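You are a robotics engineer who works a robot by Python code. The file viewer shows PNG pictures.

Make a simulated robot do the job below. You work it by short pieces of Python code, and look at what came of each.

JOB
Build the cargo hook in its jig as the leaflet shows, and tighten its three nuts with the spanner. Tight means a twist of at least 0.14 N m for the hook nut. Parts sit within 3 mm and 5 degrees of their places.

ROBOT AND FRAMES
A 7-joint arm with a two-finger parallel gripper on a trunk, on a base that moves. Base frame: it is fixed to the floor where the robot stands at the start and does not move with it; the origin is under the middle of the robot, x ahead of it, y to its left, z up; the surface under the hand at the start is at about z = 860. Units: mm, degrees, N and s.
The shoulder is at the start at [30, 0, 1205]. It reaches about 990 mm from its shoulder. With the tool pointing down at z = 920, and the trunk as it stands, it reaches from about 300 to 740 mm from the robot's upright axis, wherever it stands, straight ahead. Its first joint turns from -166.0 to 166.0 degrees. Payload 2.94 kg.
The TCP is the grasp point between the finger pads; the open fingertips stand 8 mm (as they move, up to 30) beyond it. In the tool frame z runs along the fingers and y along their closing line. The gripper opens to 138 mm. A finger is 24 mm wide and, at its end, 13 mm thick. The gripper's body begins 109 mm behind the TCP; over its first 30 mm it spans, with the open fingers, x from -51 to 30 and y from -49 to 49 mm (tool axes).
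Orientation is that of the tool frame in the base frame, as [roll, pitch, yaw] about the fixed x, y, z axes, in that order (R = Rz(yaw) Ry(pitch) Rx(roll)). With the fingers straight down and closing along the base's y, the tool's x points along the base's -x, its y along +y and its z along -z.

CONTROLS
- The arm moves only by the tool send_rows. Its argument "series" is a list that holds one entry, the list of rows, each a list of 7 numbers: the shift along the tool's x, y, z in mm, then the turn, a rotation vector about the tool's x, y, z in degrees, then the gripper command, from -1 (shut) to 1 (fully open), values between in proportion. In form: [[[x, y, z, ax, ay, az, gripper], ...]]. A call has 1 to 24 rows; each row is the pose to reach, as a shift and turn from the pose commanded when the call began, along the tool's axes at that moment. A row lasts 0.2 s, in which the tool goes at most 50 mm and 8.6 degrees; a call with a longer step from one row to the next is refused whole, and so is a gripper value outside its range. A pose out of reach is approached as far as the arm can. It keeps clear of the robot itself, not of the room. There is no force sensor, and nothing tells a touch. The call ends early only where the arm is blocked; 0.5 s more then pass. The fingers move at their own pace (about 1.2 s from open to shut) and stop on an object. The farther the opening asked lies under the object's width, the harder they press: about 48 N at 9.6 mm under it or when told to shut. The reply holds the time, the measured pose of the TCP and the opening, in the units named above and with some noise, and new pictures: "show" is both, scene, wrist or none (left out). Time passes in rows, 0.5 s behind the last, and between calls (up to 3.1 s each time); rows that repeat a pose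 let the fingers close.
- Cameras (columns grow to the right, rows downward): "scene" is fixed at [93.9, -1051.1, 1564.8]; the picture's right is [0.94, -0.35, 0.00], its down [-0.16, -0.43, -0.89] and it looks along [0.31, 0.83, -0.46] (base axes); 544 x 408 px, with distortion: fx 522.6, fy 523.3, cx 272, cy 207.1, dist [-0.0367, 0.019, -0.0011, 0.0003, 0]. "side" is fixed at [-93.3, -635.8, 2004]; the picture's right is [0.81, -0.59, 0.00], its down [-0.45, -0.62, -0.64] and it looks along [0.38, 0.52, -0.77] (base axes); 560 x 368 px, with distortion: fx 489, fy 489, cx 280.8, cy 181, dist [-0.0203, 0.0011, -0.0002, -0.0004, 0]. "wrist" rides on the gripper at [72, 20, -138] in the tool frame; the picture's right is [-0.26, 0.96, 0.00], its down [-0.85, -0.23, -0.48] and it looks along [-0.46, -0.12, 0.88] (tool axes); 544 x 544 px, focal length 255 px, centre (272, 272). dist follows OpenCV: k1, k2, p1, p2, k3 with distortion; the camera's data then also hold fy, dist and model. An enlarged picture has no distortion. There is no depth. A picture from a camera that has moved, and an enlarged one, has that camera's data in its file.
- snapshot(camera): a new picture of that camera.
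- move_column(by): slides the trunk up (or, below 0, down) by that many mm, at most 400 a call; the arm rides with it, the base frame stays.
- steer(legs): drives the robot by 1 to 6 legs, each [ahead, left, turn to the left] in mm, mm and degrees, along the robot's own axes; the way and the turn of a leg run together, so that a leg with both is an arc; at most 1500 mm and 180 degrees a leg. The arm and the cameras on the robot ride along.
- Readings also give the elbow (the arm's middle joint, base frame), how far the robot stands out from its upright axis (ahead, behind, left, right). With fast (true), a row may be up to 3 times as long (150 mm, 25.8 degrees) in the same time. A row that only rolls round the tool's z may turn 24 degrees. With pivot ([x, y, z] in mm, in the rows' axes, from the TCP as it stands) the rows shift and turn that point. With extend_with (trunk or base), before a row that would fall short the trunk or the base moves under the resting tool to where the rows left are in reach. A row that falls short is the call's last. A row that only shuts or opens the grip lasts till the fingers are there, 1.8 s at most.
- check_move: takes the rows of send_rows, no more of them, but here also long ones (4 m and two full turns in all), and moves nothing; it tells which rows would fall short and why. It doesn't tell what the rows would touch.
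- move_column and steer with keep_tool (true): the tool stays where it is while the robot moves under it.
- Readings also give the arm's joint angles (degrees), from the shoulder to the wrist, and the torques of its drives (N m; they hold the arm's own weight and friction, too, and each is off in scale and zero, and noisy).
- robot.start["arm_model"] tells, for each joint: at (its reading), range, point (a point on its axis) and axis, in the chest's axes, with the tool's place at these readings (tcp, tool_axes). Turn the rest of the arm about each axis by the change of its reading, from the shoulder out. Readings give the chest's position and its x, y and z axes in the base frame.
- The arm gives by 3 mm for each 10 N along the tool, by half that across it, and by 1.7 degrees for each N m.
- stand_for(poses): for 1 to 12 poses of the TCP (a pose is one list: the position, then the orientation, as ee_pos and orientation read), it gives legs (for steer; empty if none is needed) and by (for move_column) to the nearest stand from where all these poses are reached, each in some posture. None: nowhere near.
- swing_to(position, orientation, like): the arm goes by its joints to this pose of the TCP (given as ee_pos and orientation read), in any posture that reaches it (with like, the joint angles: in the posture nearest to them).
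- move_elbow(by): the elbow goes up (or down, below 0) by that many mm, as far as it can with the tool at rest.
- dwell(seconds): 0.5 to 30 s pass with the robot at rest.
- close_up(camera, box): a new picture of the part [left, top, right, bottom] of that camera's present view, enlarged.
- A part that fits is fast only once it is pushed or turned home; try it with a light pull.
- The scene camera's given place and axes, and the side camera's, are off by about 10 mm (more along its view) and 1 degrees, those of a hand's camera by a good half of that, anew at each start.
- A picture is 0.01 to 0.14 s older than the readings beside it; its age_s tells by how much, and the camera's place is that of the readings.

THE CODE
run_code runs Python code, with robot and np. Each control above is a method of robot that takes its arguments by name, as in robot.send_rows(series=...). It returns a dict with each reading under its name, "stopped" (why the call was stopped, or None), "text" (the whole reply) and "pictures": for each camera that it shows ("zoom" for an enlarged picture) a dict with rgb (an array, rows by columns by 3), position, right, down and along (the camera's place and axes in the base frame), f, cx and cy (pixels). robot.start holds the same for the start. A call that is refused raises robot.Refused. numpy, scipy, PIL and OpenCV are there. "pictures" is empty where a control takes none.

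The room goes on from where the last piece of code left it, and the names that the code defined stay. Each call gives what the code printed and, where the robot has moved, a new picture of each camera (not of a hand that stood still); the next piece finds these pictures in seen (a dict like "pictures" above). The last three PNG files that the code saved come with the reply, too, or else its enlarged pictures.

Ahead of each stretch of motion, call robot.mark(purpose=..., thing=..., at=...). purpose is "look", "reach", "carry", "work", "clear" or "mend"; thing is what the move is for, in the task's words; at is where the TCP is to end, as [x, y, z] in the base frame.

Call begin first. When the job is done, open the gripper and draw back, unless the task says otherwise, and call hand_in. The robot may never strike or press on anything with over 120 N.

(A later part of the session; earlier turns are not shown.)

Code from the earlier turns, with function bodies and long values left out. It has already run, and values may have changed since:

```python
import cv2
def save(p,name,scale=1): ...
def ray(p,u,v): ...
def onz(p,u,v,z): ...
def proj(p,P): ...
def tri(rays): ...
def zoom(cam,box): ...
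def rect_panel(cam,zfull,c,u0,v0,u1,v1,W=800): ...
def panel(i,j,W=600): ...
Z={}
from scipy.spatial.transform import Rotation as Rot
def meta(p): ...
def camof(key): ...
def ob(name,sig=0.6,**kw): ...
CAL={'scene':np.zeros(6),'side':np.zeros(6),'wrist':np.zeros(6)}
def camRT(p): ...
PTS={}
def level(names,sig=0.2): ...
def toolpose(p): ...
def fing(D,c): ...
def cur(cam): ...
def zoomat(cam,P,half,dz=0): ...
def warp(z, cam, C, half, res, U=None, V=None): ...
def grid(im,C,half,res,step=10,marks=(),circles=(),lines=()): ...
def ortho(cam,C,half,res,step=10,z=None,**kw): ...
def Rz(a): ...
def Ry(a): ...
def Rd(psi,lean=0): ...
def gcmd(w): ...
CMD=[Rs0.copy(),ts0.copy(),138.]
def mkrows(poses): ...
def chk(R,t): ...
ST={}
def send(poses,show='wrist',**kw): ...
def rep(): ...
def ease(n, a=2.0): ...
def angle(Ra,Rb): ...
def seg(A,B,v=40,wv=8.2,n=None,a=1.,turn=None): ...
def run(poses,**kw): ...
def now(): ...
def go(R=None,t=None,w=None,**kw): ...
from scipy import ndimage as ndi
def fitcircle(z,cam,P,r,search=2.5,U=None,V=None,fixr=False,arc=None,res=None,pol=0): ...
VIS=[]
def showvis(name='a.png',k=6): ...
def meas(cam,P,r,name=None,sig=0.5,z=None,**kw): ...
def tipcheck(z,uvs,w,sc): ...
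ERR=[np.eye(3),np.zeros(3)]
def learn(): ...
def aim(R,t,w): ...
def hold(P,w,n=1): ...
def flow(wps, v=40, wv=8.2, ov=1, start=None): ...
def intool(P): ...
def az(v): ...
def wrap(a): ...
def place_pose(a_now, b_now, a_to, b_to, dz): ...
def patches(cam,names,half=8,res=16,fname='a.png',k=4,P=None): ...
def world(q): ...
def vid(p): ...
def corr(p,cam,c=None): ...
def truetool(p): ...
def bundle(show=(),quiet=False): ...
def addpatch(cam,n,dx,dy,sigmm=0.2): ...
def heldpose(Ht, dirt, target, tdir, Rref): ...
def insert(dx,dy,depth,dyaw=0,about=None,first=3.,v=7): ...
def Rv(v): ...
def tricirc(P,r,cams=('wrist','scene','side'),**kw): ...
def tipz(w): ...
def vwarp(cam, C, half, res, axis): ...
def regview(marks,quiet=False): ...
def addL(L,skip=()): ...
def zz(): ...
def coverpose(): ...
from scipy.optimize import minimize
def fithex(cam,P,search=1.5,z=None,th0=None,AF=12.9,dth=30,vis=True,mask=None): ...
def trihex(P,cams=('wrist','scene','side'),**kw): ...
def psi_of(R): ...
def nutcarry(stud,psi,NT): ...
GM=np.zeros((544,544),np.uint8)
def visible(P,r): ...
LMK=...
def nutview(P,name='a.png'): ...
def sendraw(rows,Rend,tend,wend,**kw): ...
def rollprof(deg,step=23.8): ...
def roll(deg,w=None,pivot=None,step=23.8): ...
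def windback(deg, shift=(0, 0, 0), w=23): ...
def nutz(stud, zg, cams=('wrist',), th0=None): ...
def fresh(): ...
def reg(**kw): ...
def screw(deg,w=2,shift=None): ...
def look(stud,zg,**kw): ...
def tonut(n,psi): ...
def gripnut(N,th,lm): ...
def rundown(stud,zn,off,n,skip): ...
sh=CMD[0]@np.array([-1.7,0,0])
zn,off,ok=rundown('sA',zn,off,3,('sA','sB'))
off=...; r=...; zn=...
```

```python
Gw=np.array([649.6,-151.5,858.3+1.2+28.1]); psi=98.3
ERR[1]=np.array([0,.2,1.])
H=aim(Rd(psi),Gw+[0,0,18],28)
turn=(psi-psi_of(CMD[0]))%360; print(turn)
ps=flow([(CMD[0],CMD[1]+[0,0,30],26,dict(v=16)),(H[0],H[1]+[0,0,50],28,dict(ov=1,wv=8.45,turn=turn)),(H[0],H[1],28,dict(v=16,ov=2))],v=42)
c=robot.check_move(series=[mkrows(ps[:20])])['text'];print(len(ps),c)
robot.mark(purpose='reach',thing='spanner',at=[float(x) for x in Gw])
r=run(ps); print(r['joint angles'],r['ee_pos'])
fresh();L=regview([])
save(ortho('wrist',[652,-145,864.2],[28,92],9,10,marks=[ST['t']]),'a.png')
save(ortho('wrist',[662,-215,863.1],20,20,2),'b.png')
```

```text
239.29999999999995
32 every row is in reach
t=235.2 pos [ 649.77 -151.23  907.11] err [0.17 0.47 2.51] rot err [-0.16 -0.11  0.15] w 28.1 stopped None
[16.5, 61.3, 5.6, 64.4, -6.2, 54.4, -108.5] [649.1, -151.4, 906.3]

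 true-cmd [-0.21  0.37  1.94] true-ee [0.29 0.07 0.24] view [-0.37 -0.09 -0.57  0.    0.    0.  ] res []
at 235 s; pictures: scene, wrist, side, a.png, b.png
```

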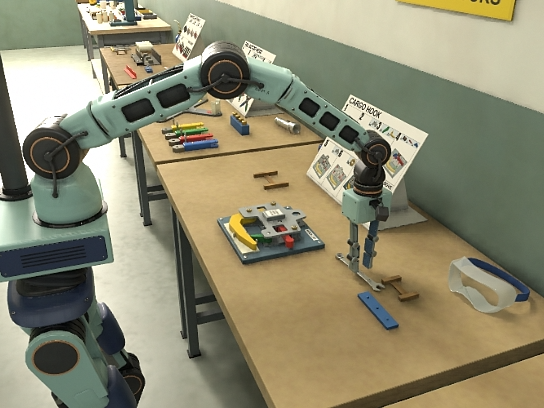

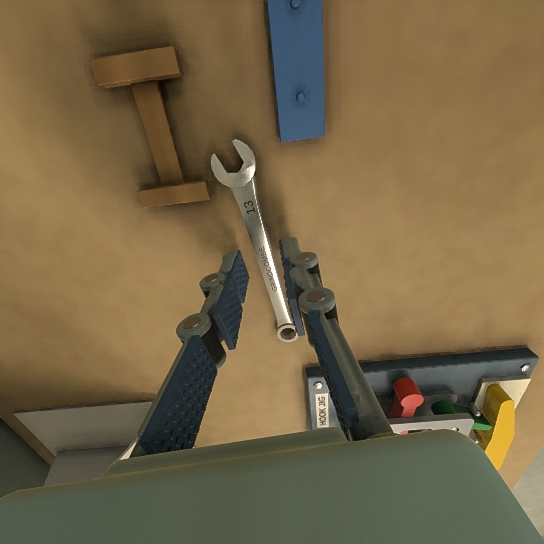

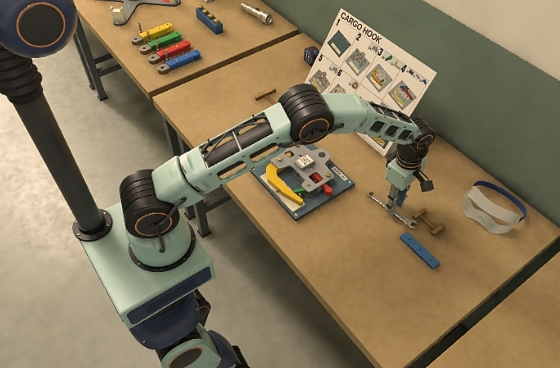

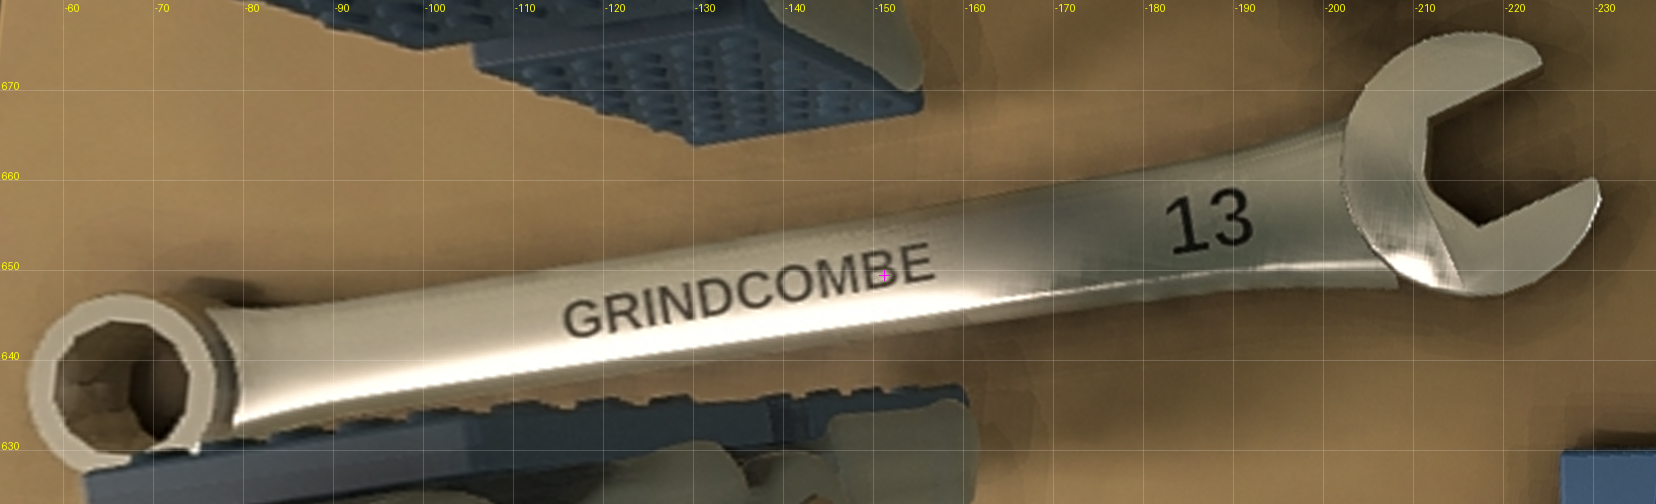

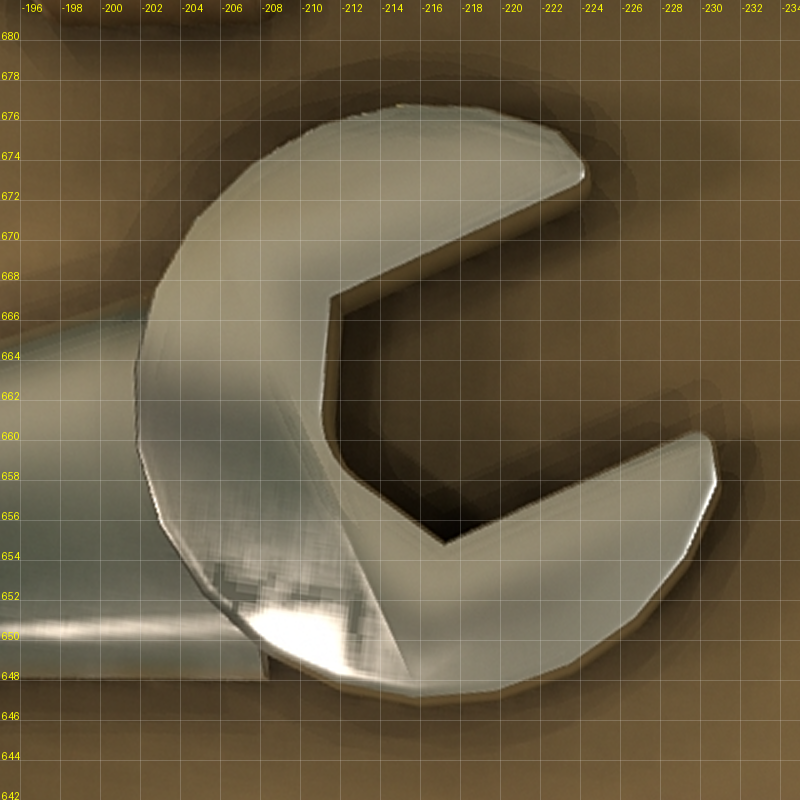

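```python
G=(Rz(.45)@CMD[0],CMD[1]+[.5,0,-18.6],22)
r=run(seg(now(),G,v=9)+hold(G,2)); print(r['ee_pos'],r['joint torques'])
fresh();L=regview([])
save(ortho('wrist',[652,-145,864.2],[28,92],9,10,marks=[ST['t']]),'a.png')
save(ortho('wrist',[662,-215,863.1],20,20,2),'b.png')
save(np.vstack([zoomat('scene',[650,-151,863],20)['rgb']]),'c.png',2)
```

```text
t=236.7 pos [ 651.71 -152.05  888.21] err [ 1.61 -0.35  2.21] rot err [-0.24 -0.1   0.12] w 14.1 stopped None
[649.8, -150.7, 887.5] [0.4, -14.38, 1.38, -7.05, -0.1, 0.32, -0.09]

 true-cmd [0.51 0.41 1.72] true-ee [ 0.81 -0.59  0.22] view [-1.1   0.77 -0.49  0.    0.    0.  ] res []
at 237 s; pictures: scene, wrist, side, a.png, b.png, c.png
```

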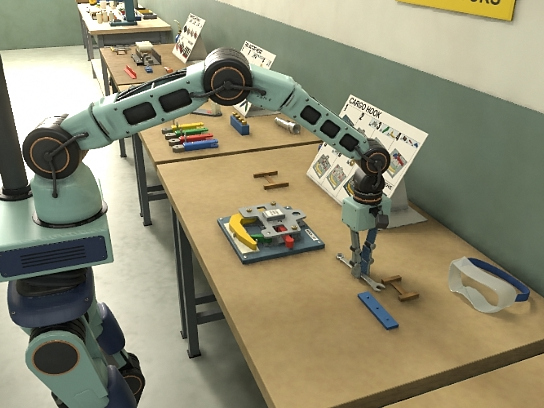

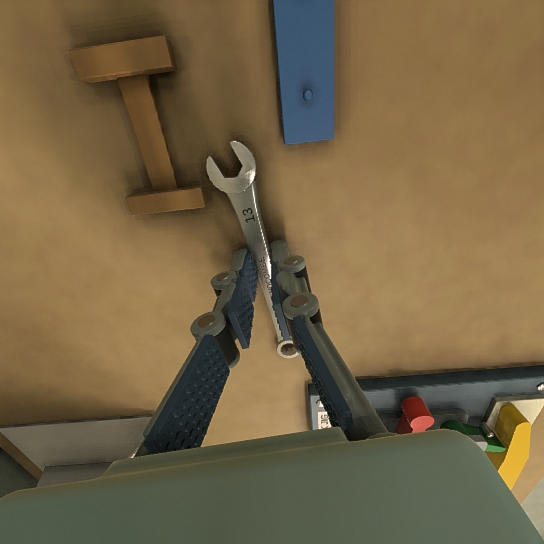

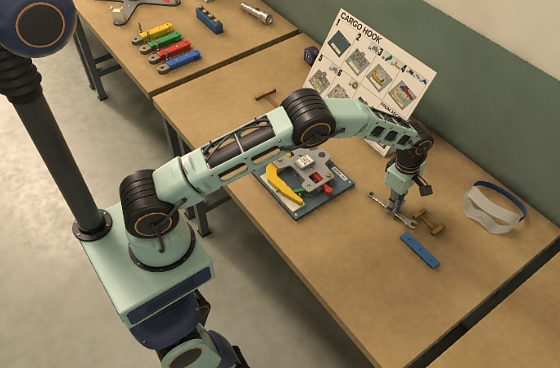

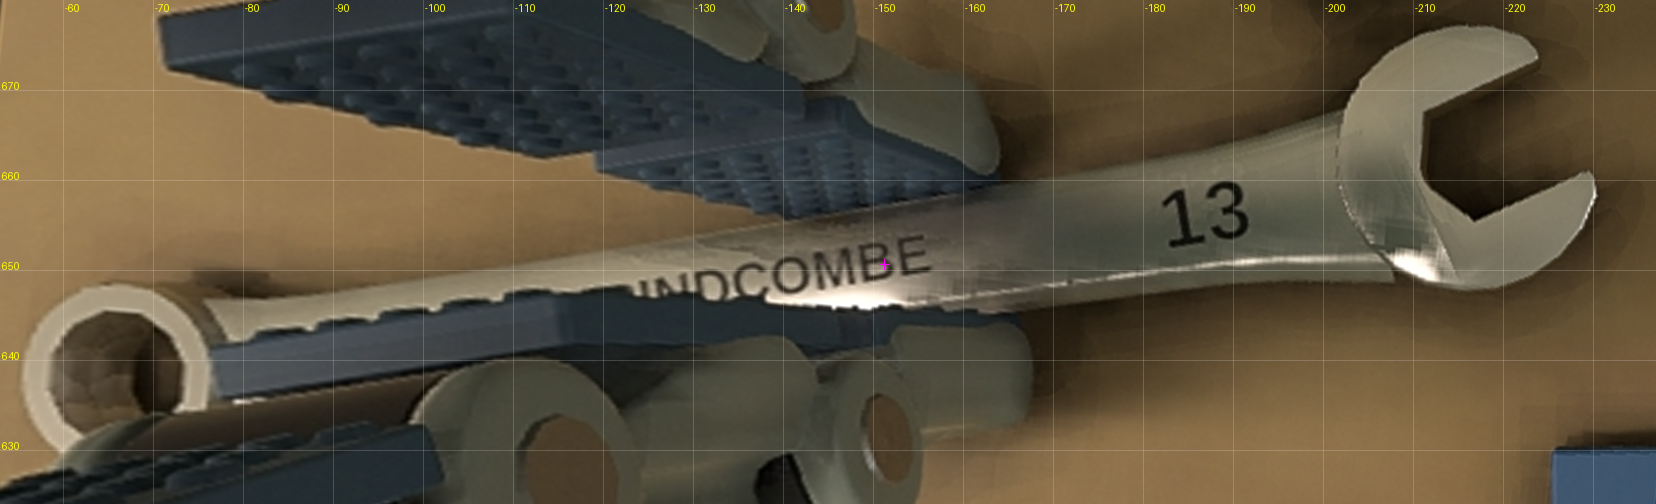

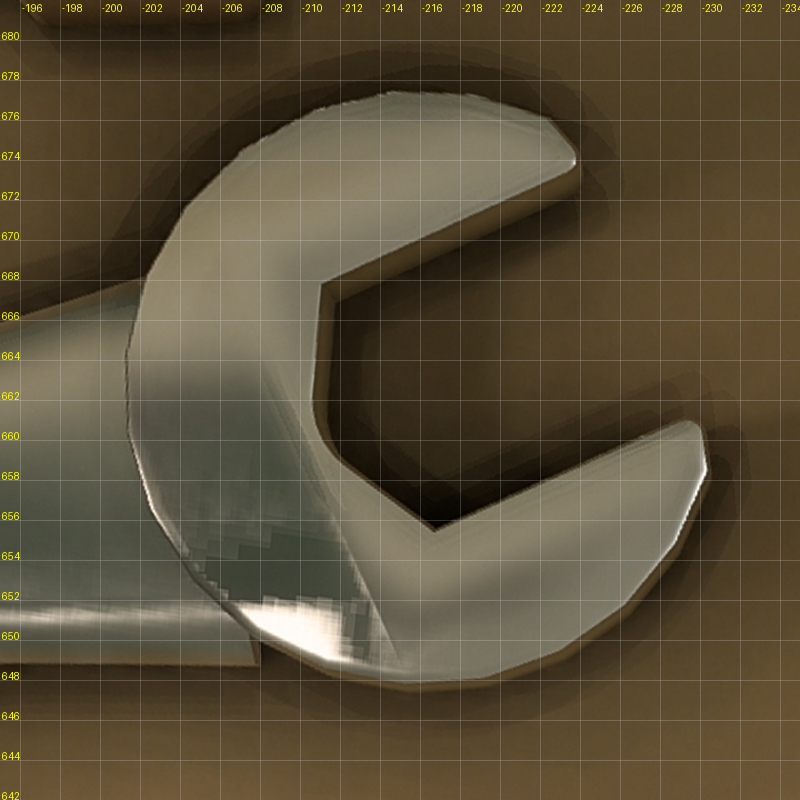

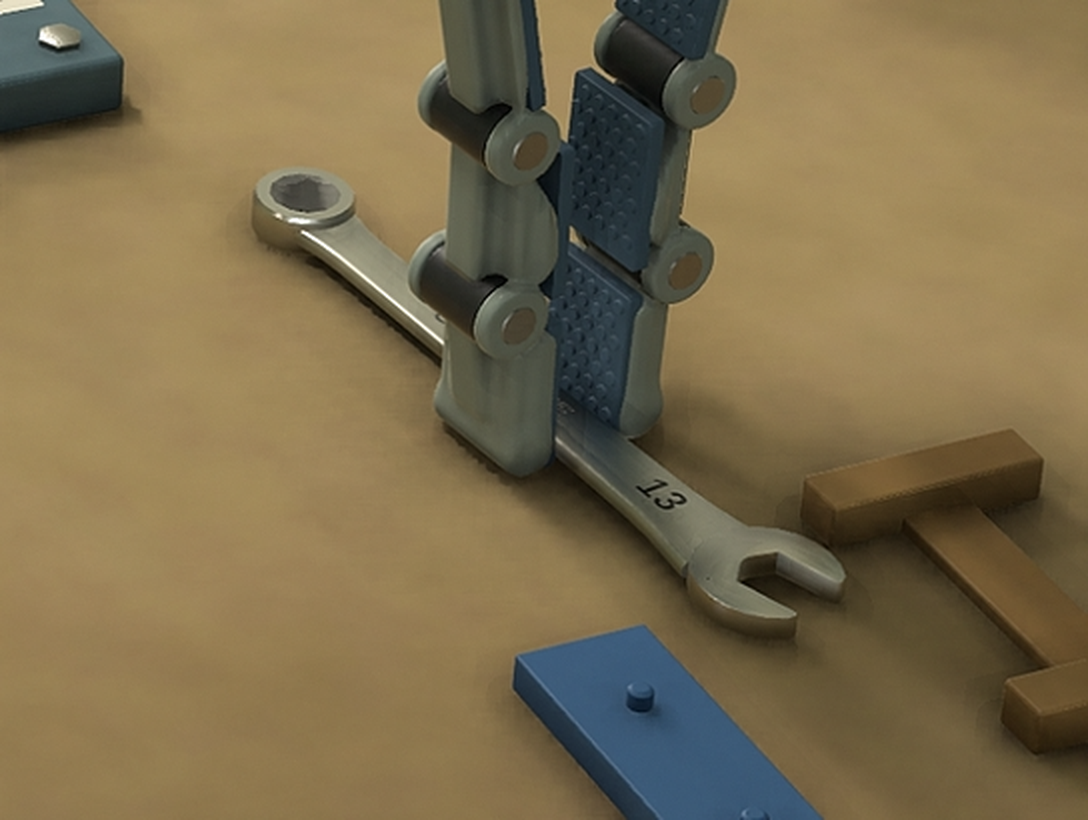

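```python
JO=[(673.5,-223.5),(667.8,-211.05),(661.5,-210.6),(659,-212),(655.5,-216.7),(661,-229.2)]
JOt=[intool([x,y,863.1]) for x,y in JO]; JCt=intool([663.6,-218.2,863.1]); JDt=ST['R'].T@(Rz(-65.85)@[1,0,0]); Rsp=ST['R'].copy()
SPHOME=(CMD[0].copy(),CMD[1].copy()); print(JCt,JDt)
Z['jaw0']=zoom('wrist',[185,125,277,217])
def spose(stud,j,back,ztop):
    u=Rz(j)@[1,0,0]
    return heldpose(JCt,JDt,np.r_[(PTS[stud]-back*u)[:2],ztop],j,Rsp)
def jawview(stud,name='a.png',z=910.2):
    C=np.r_[(.5*(PTS[stud]+world(JCt)))[:2],z]
    im=ortho('wrist',C,26,14,4,lines=[[world(q) for q in JOt]],marks=[world(JCt),PTS[stud]])
    save(im,name)
GM0=GM.copy()
cv2.fillPoly(GM,[np.int32([(200,135),(262,132),(275,250),(245,255)])],1)
Rp,tp=spose('sA',39.,21,912.5); print(psi_of(Rp),tp)
ERR[1]=np.array([.8,.5,1.2])
H=aim(Rp,tp,2)
ps=flow([(CMD[0],CMD[1]+[0,0,74],2,dict(v=24)),(H[0],H[1]+[0,0,26],2,dict(ov=2,turn=(psi_of(Rp)-psi_of(CMD[0]))%360)),(H[0],H[1],2,dict(v=11,ov=0))],v=40)
c=robot.check_move(series=[mkrows(ps)])['text'];print(len(ps),c)
assert 'every row' in c
robot.mark(purpose='carry',thing='spanner',at=[float(x) for x in tp])
r=run(ps); print(r['joint angles'],r['joint torques'])
L=reg(skip=('sA',),quiet=False)
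T=meas('wrist',PTS['sA'],2.97,search=1.5);N,th=fithex('wrist',np.r_[T[:2],910.4],search=1);print(N,th,'jaw',world(JCt),az(ST['R']@JDt))
showvis('b.png',8);jawview('sA',z=world(JCt)[2])
```

```text
[68.00899504 -2.48154384 24.91650889] [ 0.96466006 -0.26345849  0.0045388 ]
-156.27568065462833 [399.53042749 125.3838266  937.11507698]
20 every row is in reach
t=241.1 pos [399.16 126.18 935.06] err [ 0.43  1.3  -0.86] rot err [-0.01  0.19 -0.07] w 14.1 stopped None
[6.7, 32.6, 29.3, 125.0, -31.9, 29.6, -156.5] [0.02, -9.22, 3.07, -5.74, -0.19, -0.15, -0.08]
['cK', 'cR']  cK [-1.14  0.04] r 4.58;  cR [-1.22  0.29] r 5.60;
 true-cmd [0.78 0.5  0.85] true-ee [ 1.91  0.49 -1.34] view [ 0.35 -0.8   1.71  0.04 -0.04 -0.11] res [-0.07 -0.02  0.06 -0.01]
wrist None [477.23 168.46 913.6 ] r 2.99 shift [0.03 0.16]
[477.28537205 168.46875142 910.4       ] 8.31842716079515 jaw [460.8811182  154.91613814 911.99522449] 38.82651231223925
at 241 s; pictures: scene, wrist, side, b.png, a.png
```

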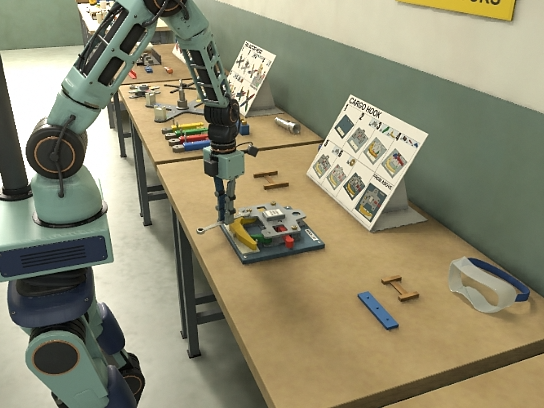

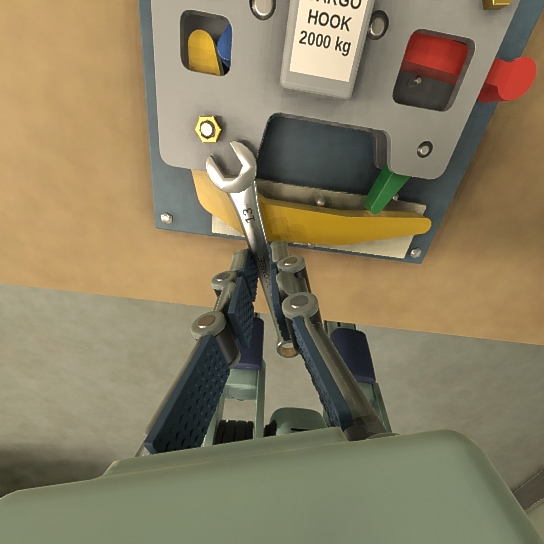

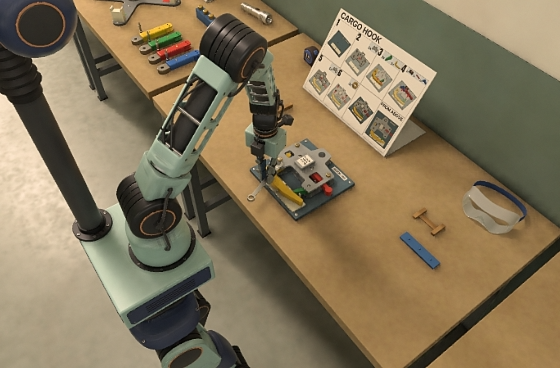

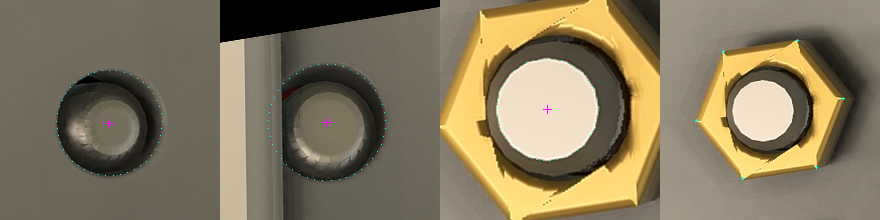

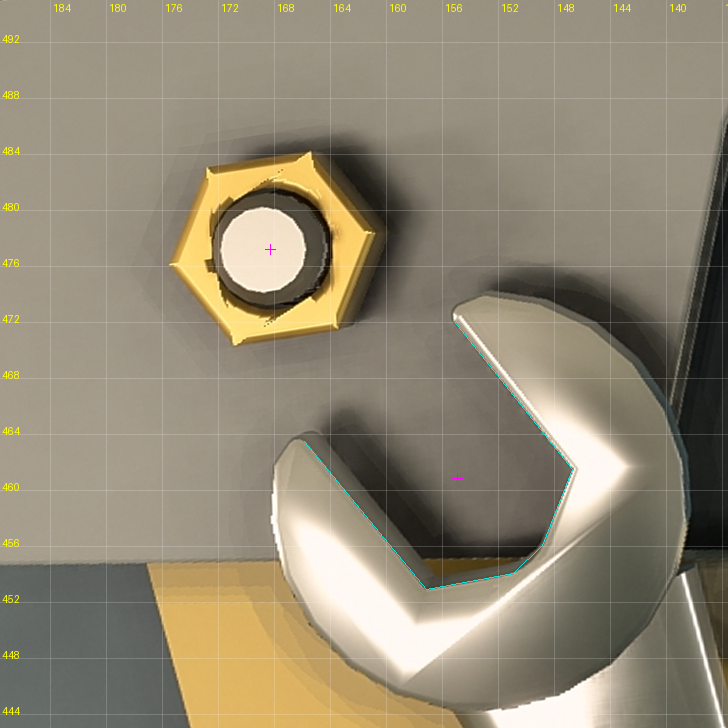

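```python
import inspect
reg()
jawview('sA','a.png')
save(cur('wrist'),'b.png',1.5)
save(zoomat('side',PTS['sA'],130),'c.png')
print(ST['r']['text'])
```

```text
['knob', 'cK', 'cR']
 true-cmd [0.94 0.34 0.93] true-ee [ 2.07  0.32 -1.26] view [ 0.51 -0.96  1.78  0.3   0.06 -0.16] res [-0.11  0.01  0.13  0.05  0.02 -0.08]
clock: 241.1
ee_pos: [397.6, 124.9, 938.1]
orientation: [-179.9, -0.1, 23.6]
grip_width: 14.1
joint angles: [6.7, 32.6, 29.3, 125.0, -31.9, 29.6, -156.5]
joint torques: [0.02, -9.22, 3.07, -5.74, -0.19, -0.15, -0.08]
elbow: [246.7, -9.8, 1498.4]
joints allow a turn about the tool's z of: [360.0, -40.0]
trunk travel left (down, up): [-431.0, 23.0]
robot x, y, heading: [-1.7, -0.8, 0.0]
stands out: [494.0, 283.0, 283.0, 283.0]
chest position: [0.2, -0.3, 1209.4]
chest axes: [[1.0, 0.0, 0.0], [0.0, 1.0, 0.0], [0.0, 0.0, 1.0]]
at 241 s; pictures: a.png, b.png, c.png
```

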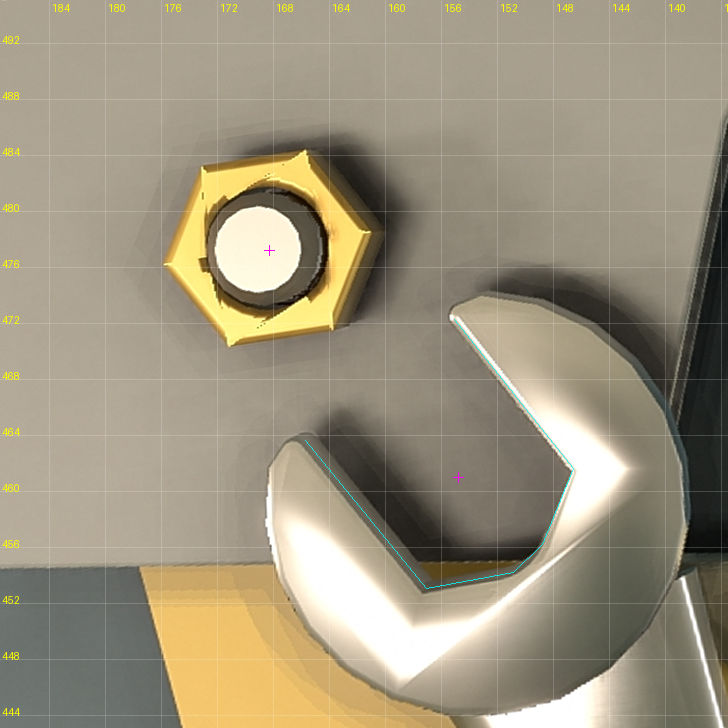

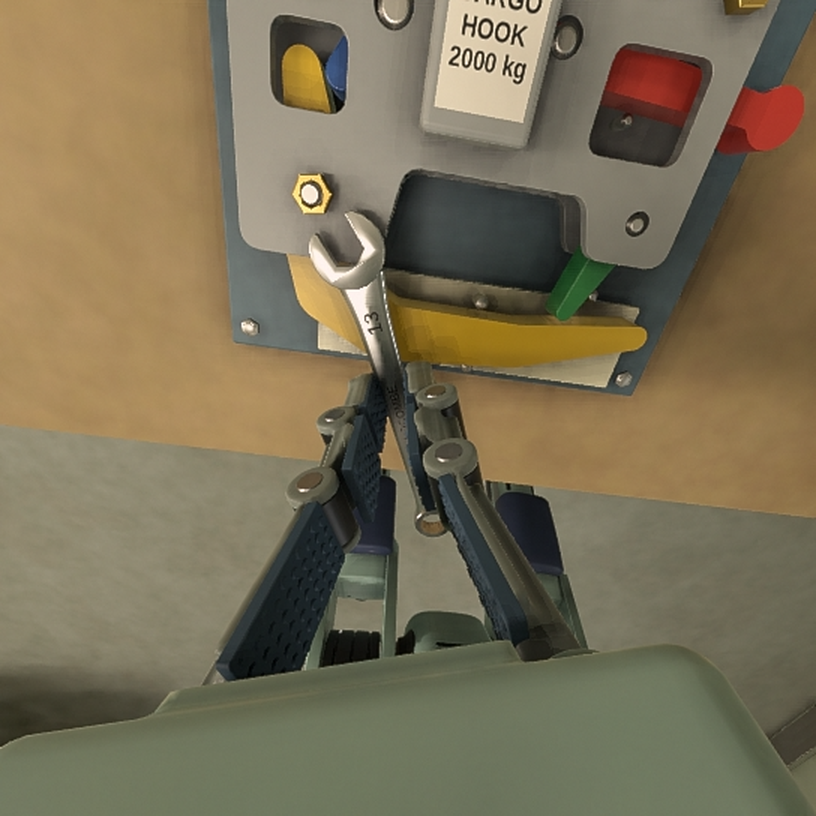

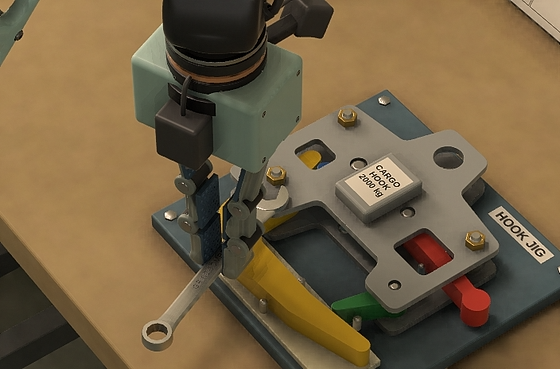

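```python
print('jaw outline',np.round(JOt,2))
def jawstate(stud,N=None):
    N=PTS[stud] if N is None else N
    J=world(JCt); j=az(ST['R']@JDt); u=Rz(j)@[1,0,0]; v=Rz(j)@[0,1,0]; d=N-J
    print('jaw',J.round(2),'dir %.2f'%j,'nut ahead %.2f left %.2f'%(d@u,d@v),'tq',ST['r']['joint torques'])
    return J,j
jawstate('sA')
NA=np.array([477.25,168.42,910.3])
R1,t1=spose('sA',38.3,13.5,909.9); t1=t1+np.r_[(NA-PTS['sA'])[:2],0]
e=ST['t']-CMD[1]; eR=az(ST['R']@[1,0,0])-az(CMD[0]@[1,0,0]); print(e,eR)
P1=(Rz(-eR)@R1,t1-e,CMD[2]); print(P1[1]-CMD[1], angle(P1[0],CMD[0]))
robot.mark(purpose='work',thing='nut at the hook pivot, with the spanner',at=[float(x) for x in spose('sA',38.3,0,909.9)[1]])
run(seg(now(),P1,v=6))
reg(); jawstate('sA',NA); jawview('sA')
```

```text
jaw outline [[ 74.77 -11.45  24.96]
 [ 61.59  -7.73  24.89]
 [ 60.18  -1.58  24.88]
 [ 61.17   1.11  24.88]
 [ 65.28   5.29  24.9 ]
 [ 78.48   1.78  24.96]]
jaw [461.02 154.82 912.1 ] dir 38.78 nut ahead 21.06 left 0.38 tq [0.02, -9.22, 3.07, -5.74, -0.19, -0.15, -0.08]
[0.93761438 0.3409329  0.925357  ] -0.22215340768590508
[ 5.27816743  5.8752796  -2.325357  ] 0.4778465923141573
t=242.0 pos [403.88 130.48 934.07] err [-0.13 -0.28  0.48] rot err [-0.2   0.25  0.22] w 14.1 stopped None
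['cK', 'cR']
 true-cmd [0.9  0.12 0.49] true-ee [2.41 0.28 0.08] view [ 1.03  0.4   0.02  0.05 -0.07 -0.11] res [-0.08  0.02  0.06 -0.04]
jaw [466.37 160.12 909.2 ] dir 38.63 nut ahead 13.68 left -0.31 tq [-0.57, -8.9, 4.59, -7.04, -0.19, -1.12, -0.22]
at 242 s; pictures: scene, wrist, side, a.png
```

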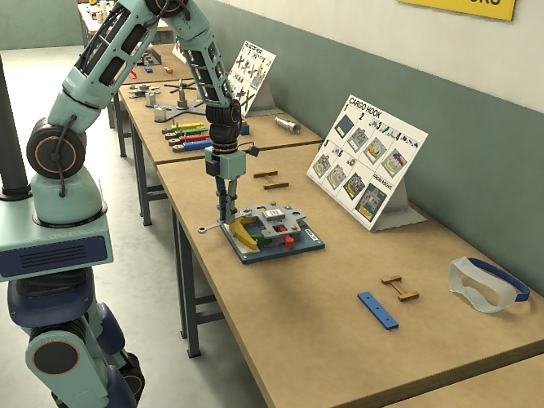

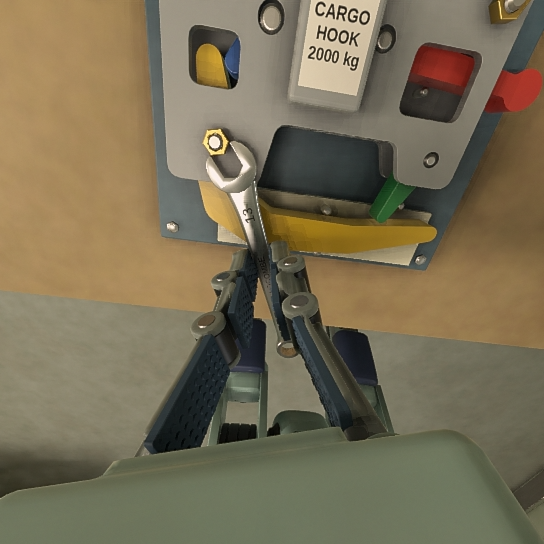

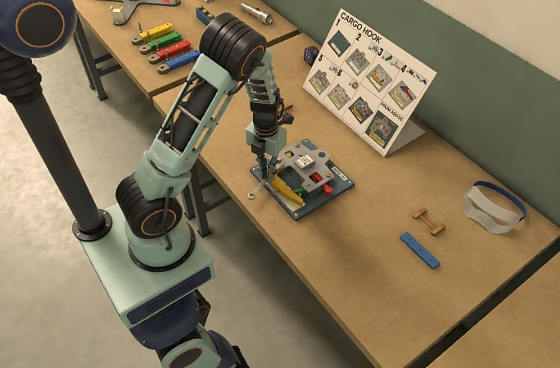

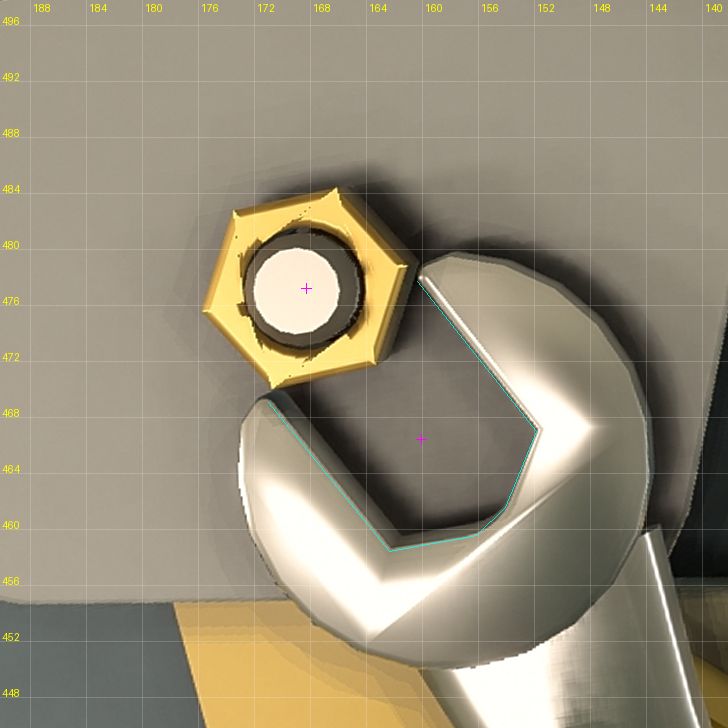

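```python
j=38.4;u=Rz(j)@[1,0,0];v=Rz(j)@[0,1,0]
P0=(CMD[0],CMD[1]-0.45*v+[0,0,0.4]+1.0*u,CMD[2])
P1=(CMD[0],P0[1]+12.4*u,CMD[2])
run([P0]+seg(P0,P1,v=5))
LMK_bak=dict(LMK)
reg(skip=('sA',)); jawstate('sA',NA); jawview('sA')
save(zoomat('wrist',PTS['sA'],22),'b.png')
```

```text
t=243.3 pos [414.63 138.35 934.75] err [-0.16 -0.38  0.76] rot err [-0.26  0.31  0.13] w 14.1 stopped None
['cK', 'cR', 'cL']
 true-cmd [0.92 0.35 0.37] true-ee [1.41 0.08 0.06] view [ 1.08  0.73 -0.39  0.04 -0.04 -0.1 ] res [-0.04  0.02  0.01 -0.03  0.02 -0.02]
jaw [477.18 168.21 909.34] dir 38.55 nut ahead 0.19 left 0.12 tq [-0.55, -9.7, 3.65, -7.32, -0.09, -0.59, -0.09]
at 243 s; pictures: scene, wrist, side, a.png, b.png
```

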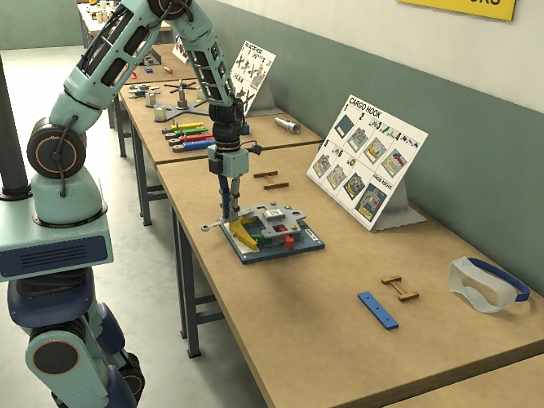

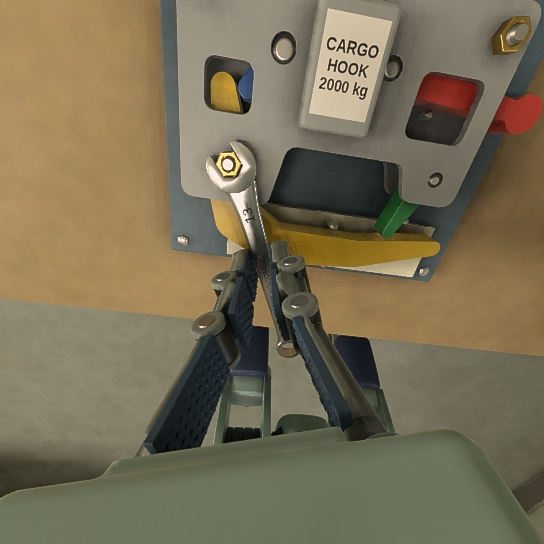

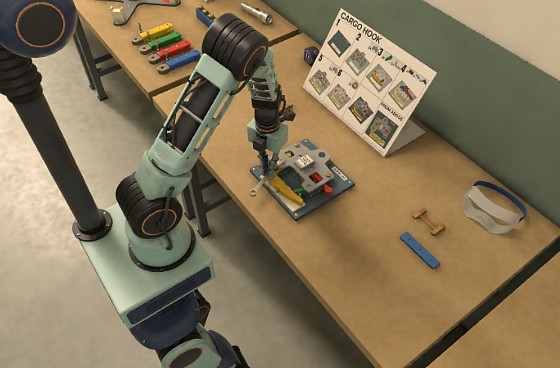

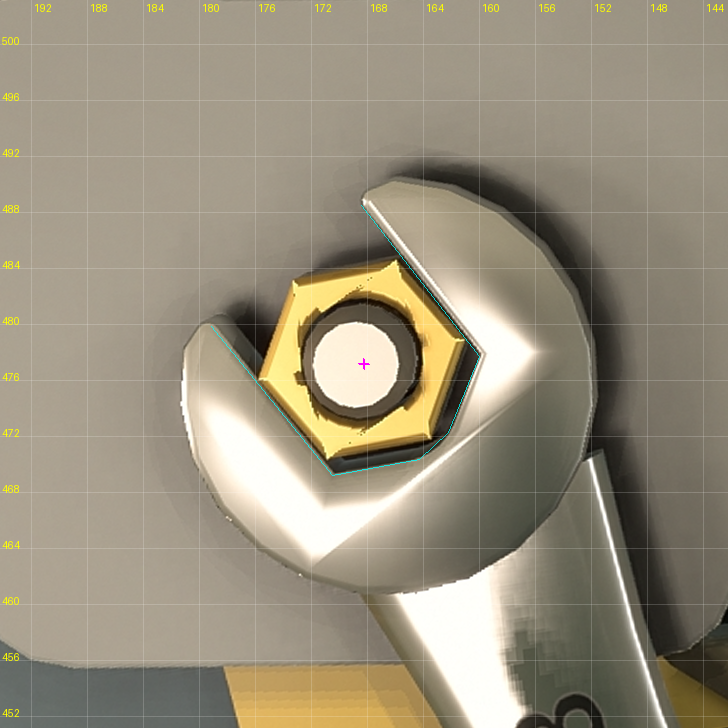

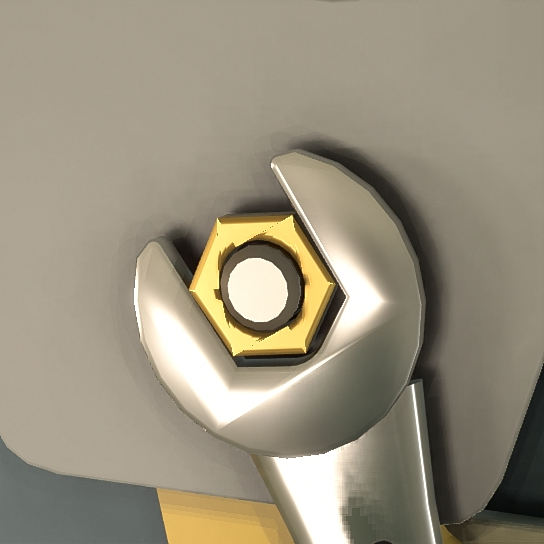

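```python
def tqavg(n=8):
    a=[]
    for i in range(n):
        r=robot.snapshot(camera='wrist')
        if 'joint torques' not in r: return np.array(ST['r']['joint torques'])
        a.append(r['joint torques'])
    return np.mean(a,0)
r=robot.snapshot(camera='wrist'); print(r.keys())
print(tqavg().round(3))
def arc(deg,step=7.5,dz=0,a=1.):
    R0,t0,w=now(); pv=t0+R0@JCt
    n=1
    while np.diff(np.r_[0,ease(n,a)]).max()*abs(deg)>step: n+=1
    return [(Rz(-deg*s)@R0,pv-Rz(-deg*s)@R0@JCt+[0,0,dz*s],w) for s in ease(n,a)]
Z['jawA0']=zoom('wrist',[185,125,277,217])
ps=arc(36)
print(robot.check_move(series=[mkrows(arc(160,step=8.4))])['text'][:400])
robot.mark(purpose='work',thing='hook nut, with the spanner',at=[float(x) for x in arc(100)[-1][1]])
run(ps); TURN=36
reg(skip=('sA',)); jawstate('sA',NA); print(tqavg().round(3)); jawview('sA')
Z['j']=zoom('wrist',[185,125,277,217])
save(np.hstack([Z['jawA0']['rgb'],Z['j']['rgb']]),'b.png')
```

```text
dict_keys(['stopped', 'text', 'taken', 'pictures'])
[-0.55 -9.7   3.65 -7.32 -0.09 -0.59 -0.09]
every row is in reach
t=244.9 pos [409.24 180.43 935.87] err [-0.15 -0.08  1.88] rot err [ 0.06 -0.06  0.21] w 14.1 stopped None
['cL', 'sB']
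 true-cmd [ 0.74 -0.48  0.92] true-ee [ 1.74 -0.57 -0.09] view [ 0.89 -0.4  -0.96 -0.06  0.    0.18] res [-0.05 -0.1   0.05  0.06]
jaw [477.24 167.88 910.37] dir 2.90 nut ahead 0.04 left 0.53 tq [0.6, -10.12, 2.32, -6.54, -0.29, -0.46, -0.03]
[  0.6  -10.12   2.32  -6.54  -0.29  -0.46  -0.03]
at 245 s; pictures: scene, wrist, side, a.png, b.png
```

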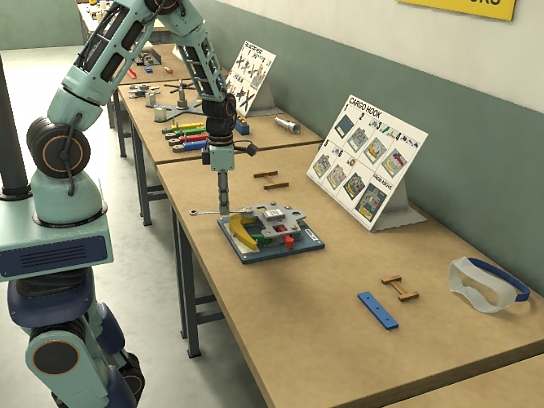

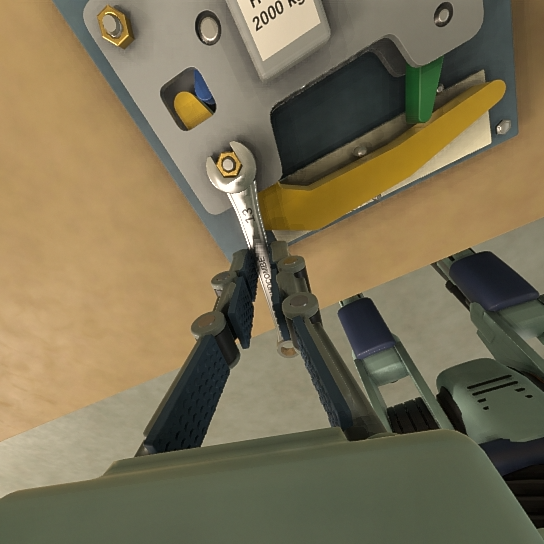

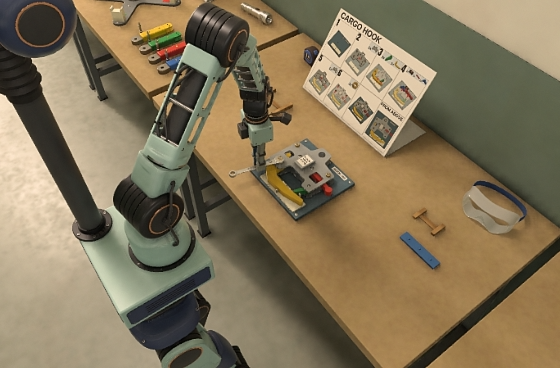

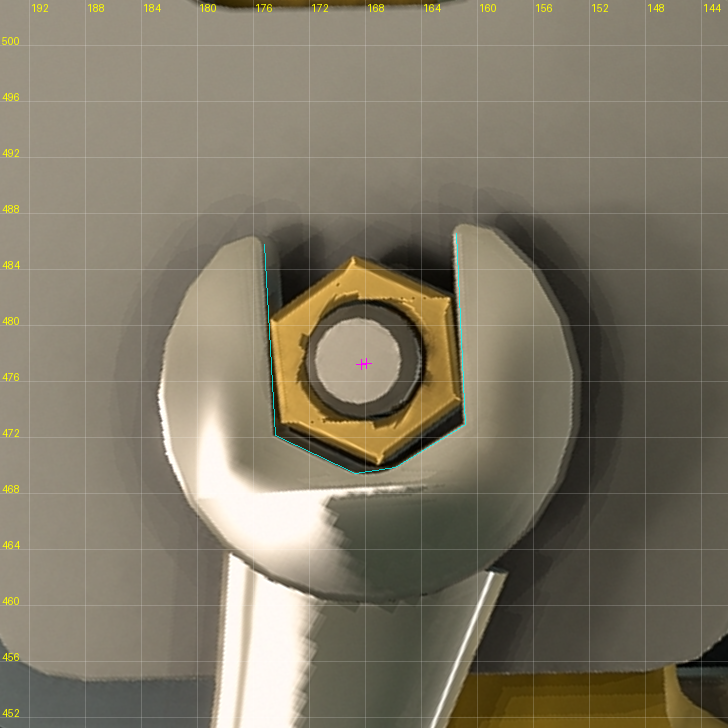

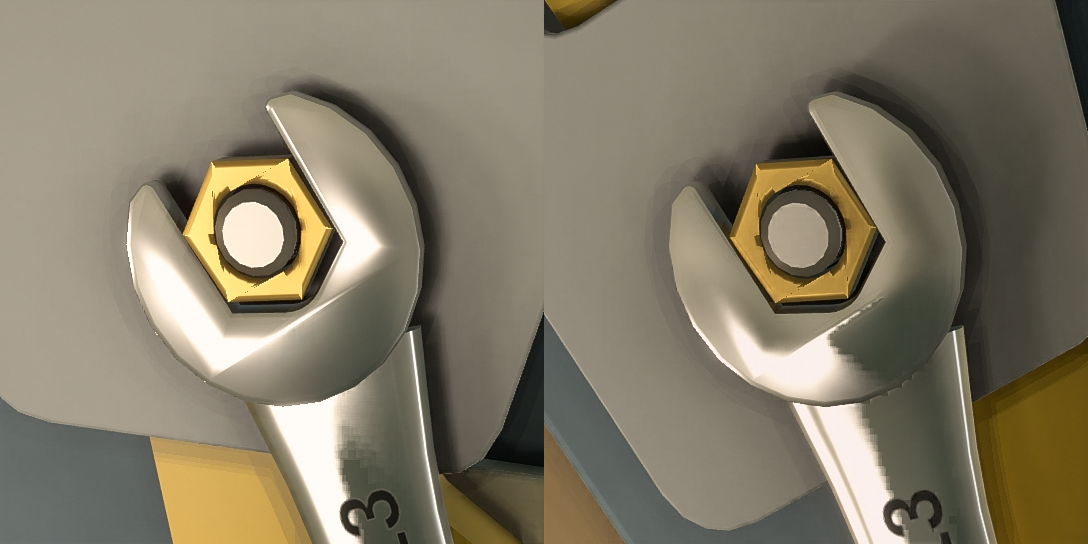

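```python
BOX=[185,125,277,217]
def toolwarp(z,half=18,res=16,zt=None):
    # picture of the plane of the jaw top, in jaw axes (up = jaw direction), from the fixed camera-in-hand geometry
    Rm,tm=toolpose(z); zz_=corr(z,'wrist') if 'corr' not in z else z
    u=JDt/np.linalg.norm(JDt); v=np.cross([0,0,-1.],u)
    g=np.arange(-half*res,half*res+1)/res
    U,V=np.meshgrid(-g,-g,indexing='ij')
    Pt=JCt+U[...,None]*u+V[...,None]*v
    if zt is not None: Pt[...,2]=zt
    q=proj(zz_,(tm+Pt.reshape(-1,3)@Rm.T)).reshape(*U.shape,2).astype(np.float32)
    return cv2.remap(z['rgb'],q[...,0],q[...,1],cv2.INTER_CUBIC)
```

```text
at 245 s; pictures: none, as the robot has not moved
```

```python
def toolwarp(z,half=18,res=16,dz=0):
    q=dict(z); R,t=camRT(z); Rm,tm=toolpose(z); c=CAL['wrist']
    R2=R@Rot.from_rotvec(np.radians(c[3:6])).as_matrix(); t2=t+R@c[:3]
    q['position']=t2;q['right']=R2[:,0];q['down']=R2[:,1];q['along']=R2[:,2]
    u=JDt/np.linalg.norm(JDt); v=np.cross([0,0,-1.],u)
    g=half-(np.arange(2*half*res)+.5)/res
    Pt=JCt+[0,0,-dz]+g[:,None,None]*u+g[None,:,None]*v
    p=(proj(q,tm+Pt@Rm.T)-.5).astype(np.float32)
    return cv2.remap(z['rgb'],p[...,0],p[...,1],cv2.INTER_CUBIC)
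def gauge(z=None,show=True):
    z=zoom('wrist',BOX) if z is None else z; res=16
    im=toolwarp(z,18,res); f=ndi.gaussian_filter(im.astype(float),(1.,1.,0)); c0=(im.shape[0]-1)/2
    gold=(f[...,0]+f[...,1]-2*f[...,2])/(f.sum(2)+60)
    gy,gx=np.gradient(gold); s=np.linspace(-2.8,2.8,15)
    def score(x):
        a=np.radians(x[2]+30+60*np.arange(6))[:,None]
        X=x[0]+x[3]/2*np.cos(a)-s*np.sin(a);Y=x[1]+x[3]/2*np.sin(a)+s*np.cos(a)
        u=c0-Y*res;v=c0-X*res
        g=ndi.map_coordinates(gx,[v,u],order=1)*np.sin(a)+ndi.map_coordinates(gy,[v,u],order=1)*np.cos(a)
        return np.sqrt(np.maximum(g,0)+1e-4).sum()
    g=np.arange(-1.2,1.21,.2)
    b=max((score((a,c,t,12.9)),a,c,t) for a in g for c in g for t in np.arange(-10,22,2.))
    x0=np.r_[b[1:],12.9]
    x=minimize(lambda x:-score(x),x0,method='Nelder-Mead',options=dict(initial_simplex=x0+np.vstack([[0]*4,np.diag([.1,.1,1,.1])]))).x
    # spanner head outline shift
    gr=f.mean(2); e=np.hypot(*np.gradient(gr)); e=np.sqrt(e)
    if 'EREF' not in Z:
        Z['EREF']=e; sh=np.zeros(2)
    else:
        yy,xx=np.mgrid[:e.shape[0],:e.shape[1]]; X=(c0-yy)/res;Y=(c0-xx)/res
        rr=np.hypot(X+1.9,Y); m=((rr>13.6)&(rr<16.2)&(X>-9)&(X<8))
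        iy,ix=np.nonzero(m); ref=Z['EREF'][iy,ix]; ref=ref-ref.mean()
        fn=lambda d:-(ndi.map_coordinates(e,[iy-d[0]*res,ix-d[1]*res],order=1,mode='nearest')*ref).sum()
        gg=np.arange(-2,2.01,.1); b=min((fn((0,c)),c) for c in gg)
        sh=minimize(fn,[0,b[1]],method='Nelder-Mead',options=dict(initial_simplex=np.array([[0,b[1]],[.05,b[1]],[0,b[1]+.05]]))).x
    a=np.radians(x[2]+60*np.arange(6));R_=x[3]/np.sqrt(3)
    for i in range(6): cv2.circle(im,(int(round(c0-(x[1]+R_*np.sin(a[i]))*res)),int(round(c0-(x[0]+R_*np.cos(a[i]))*res))),2,(0,255,255),-1)
    if show: VIS.append(im)
    return x,sh
VIS.clear()
print(gauge(Z['jawA0'])); print(gauge(Z['j'])); print(gauge()); print(gauge(Z['jaw0'],False))
save(np.hstack(VIS[:2]),'a.png'); VIS.clear()
```

```text
(array([ 0.54095487,  0.33072652,  1.90094439, 12.92093981]), array([0., 0.]))
(array([ 0.27272933, -0.15857653,  3.40084055, 12.95544012]), array([0.06250001, 0.18749999]))
(array([ 0.27414203, -0.15882003,  3.37937053, 12.95352283]), array([0.0625    , 0.18749999]))
(array([-1.00370815,  0.20484235, -0.41915792, 12.99304908]), array([0.06250006, 0.00000001]))
at 245 s; pictures: a.png
```

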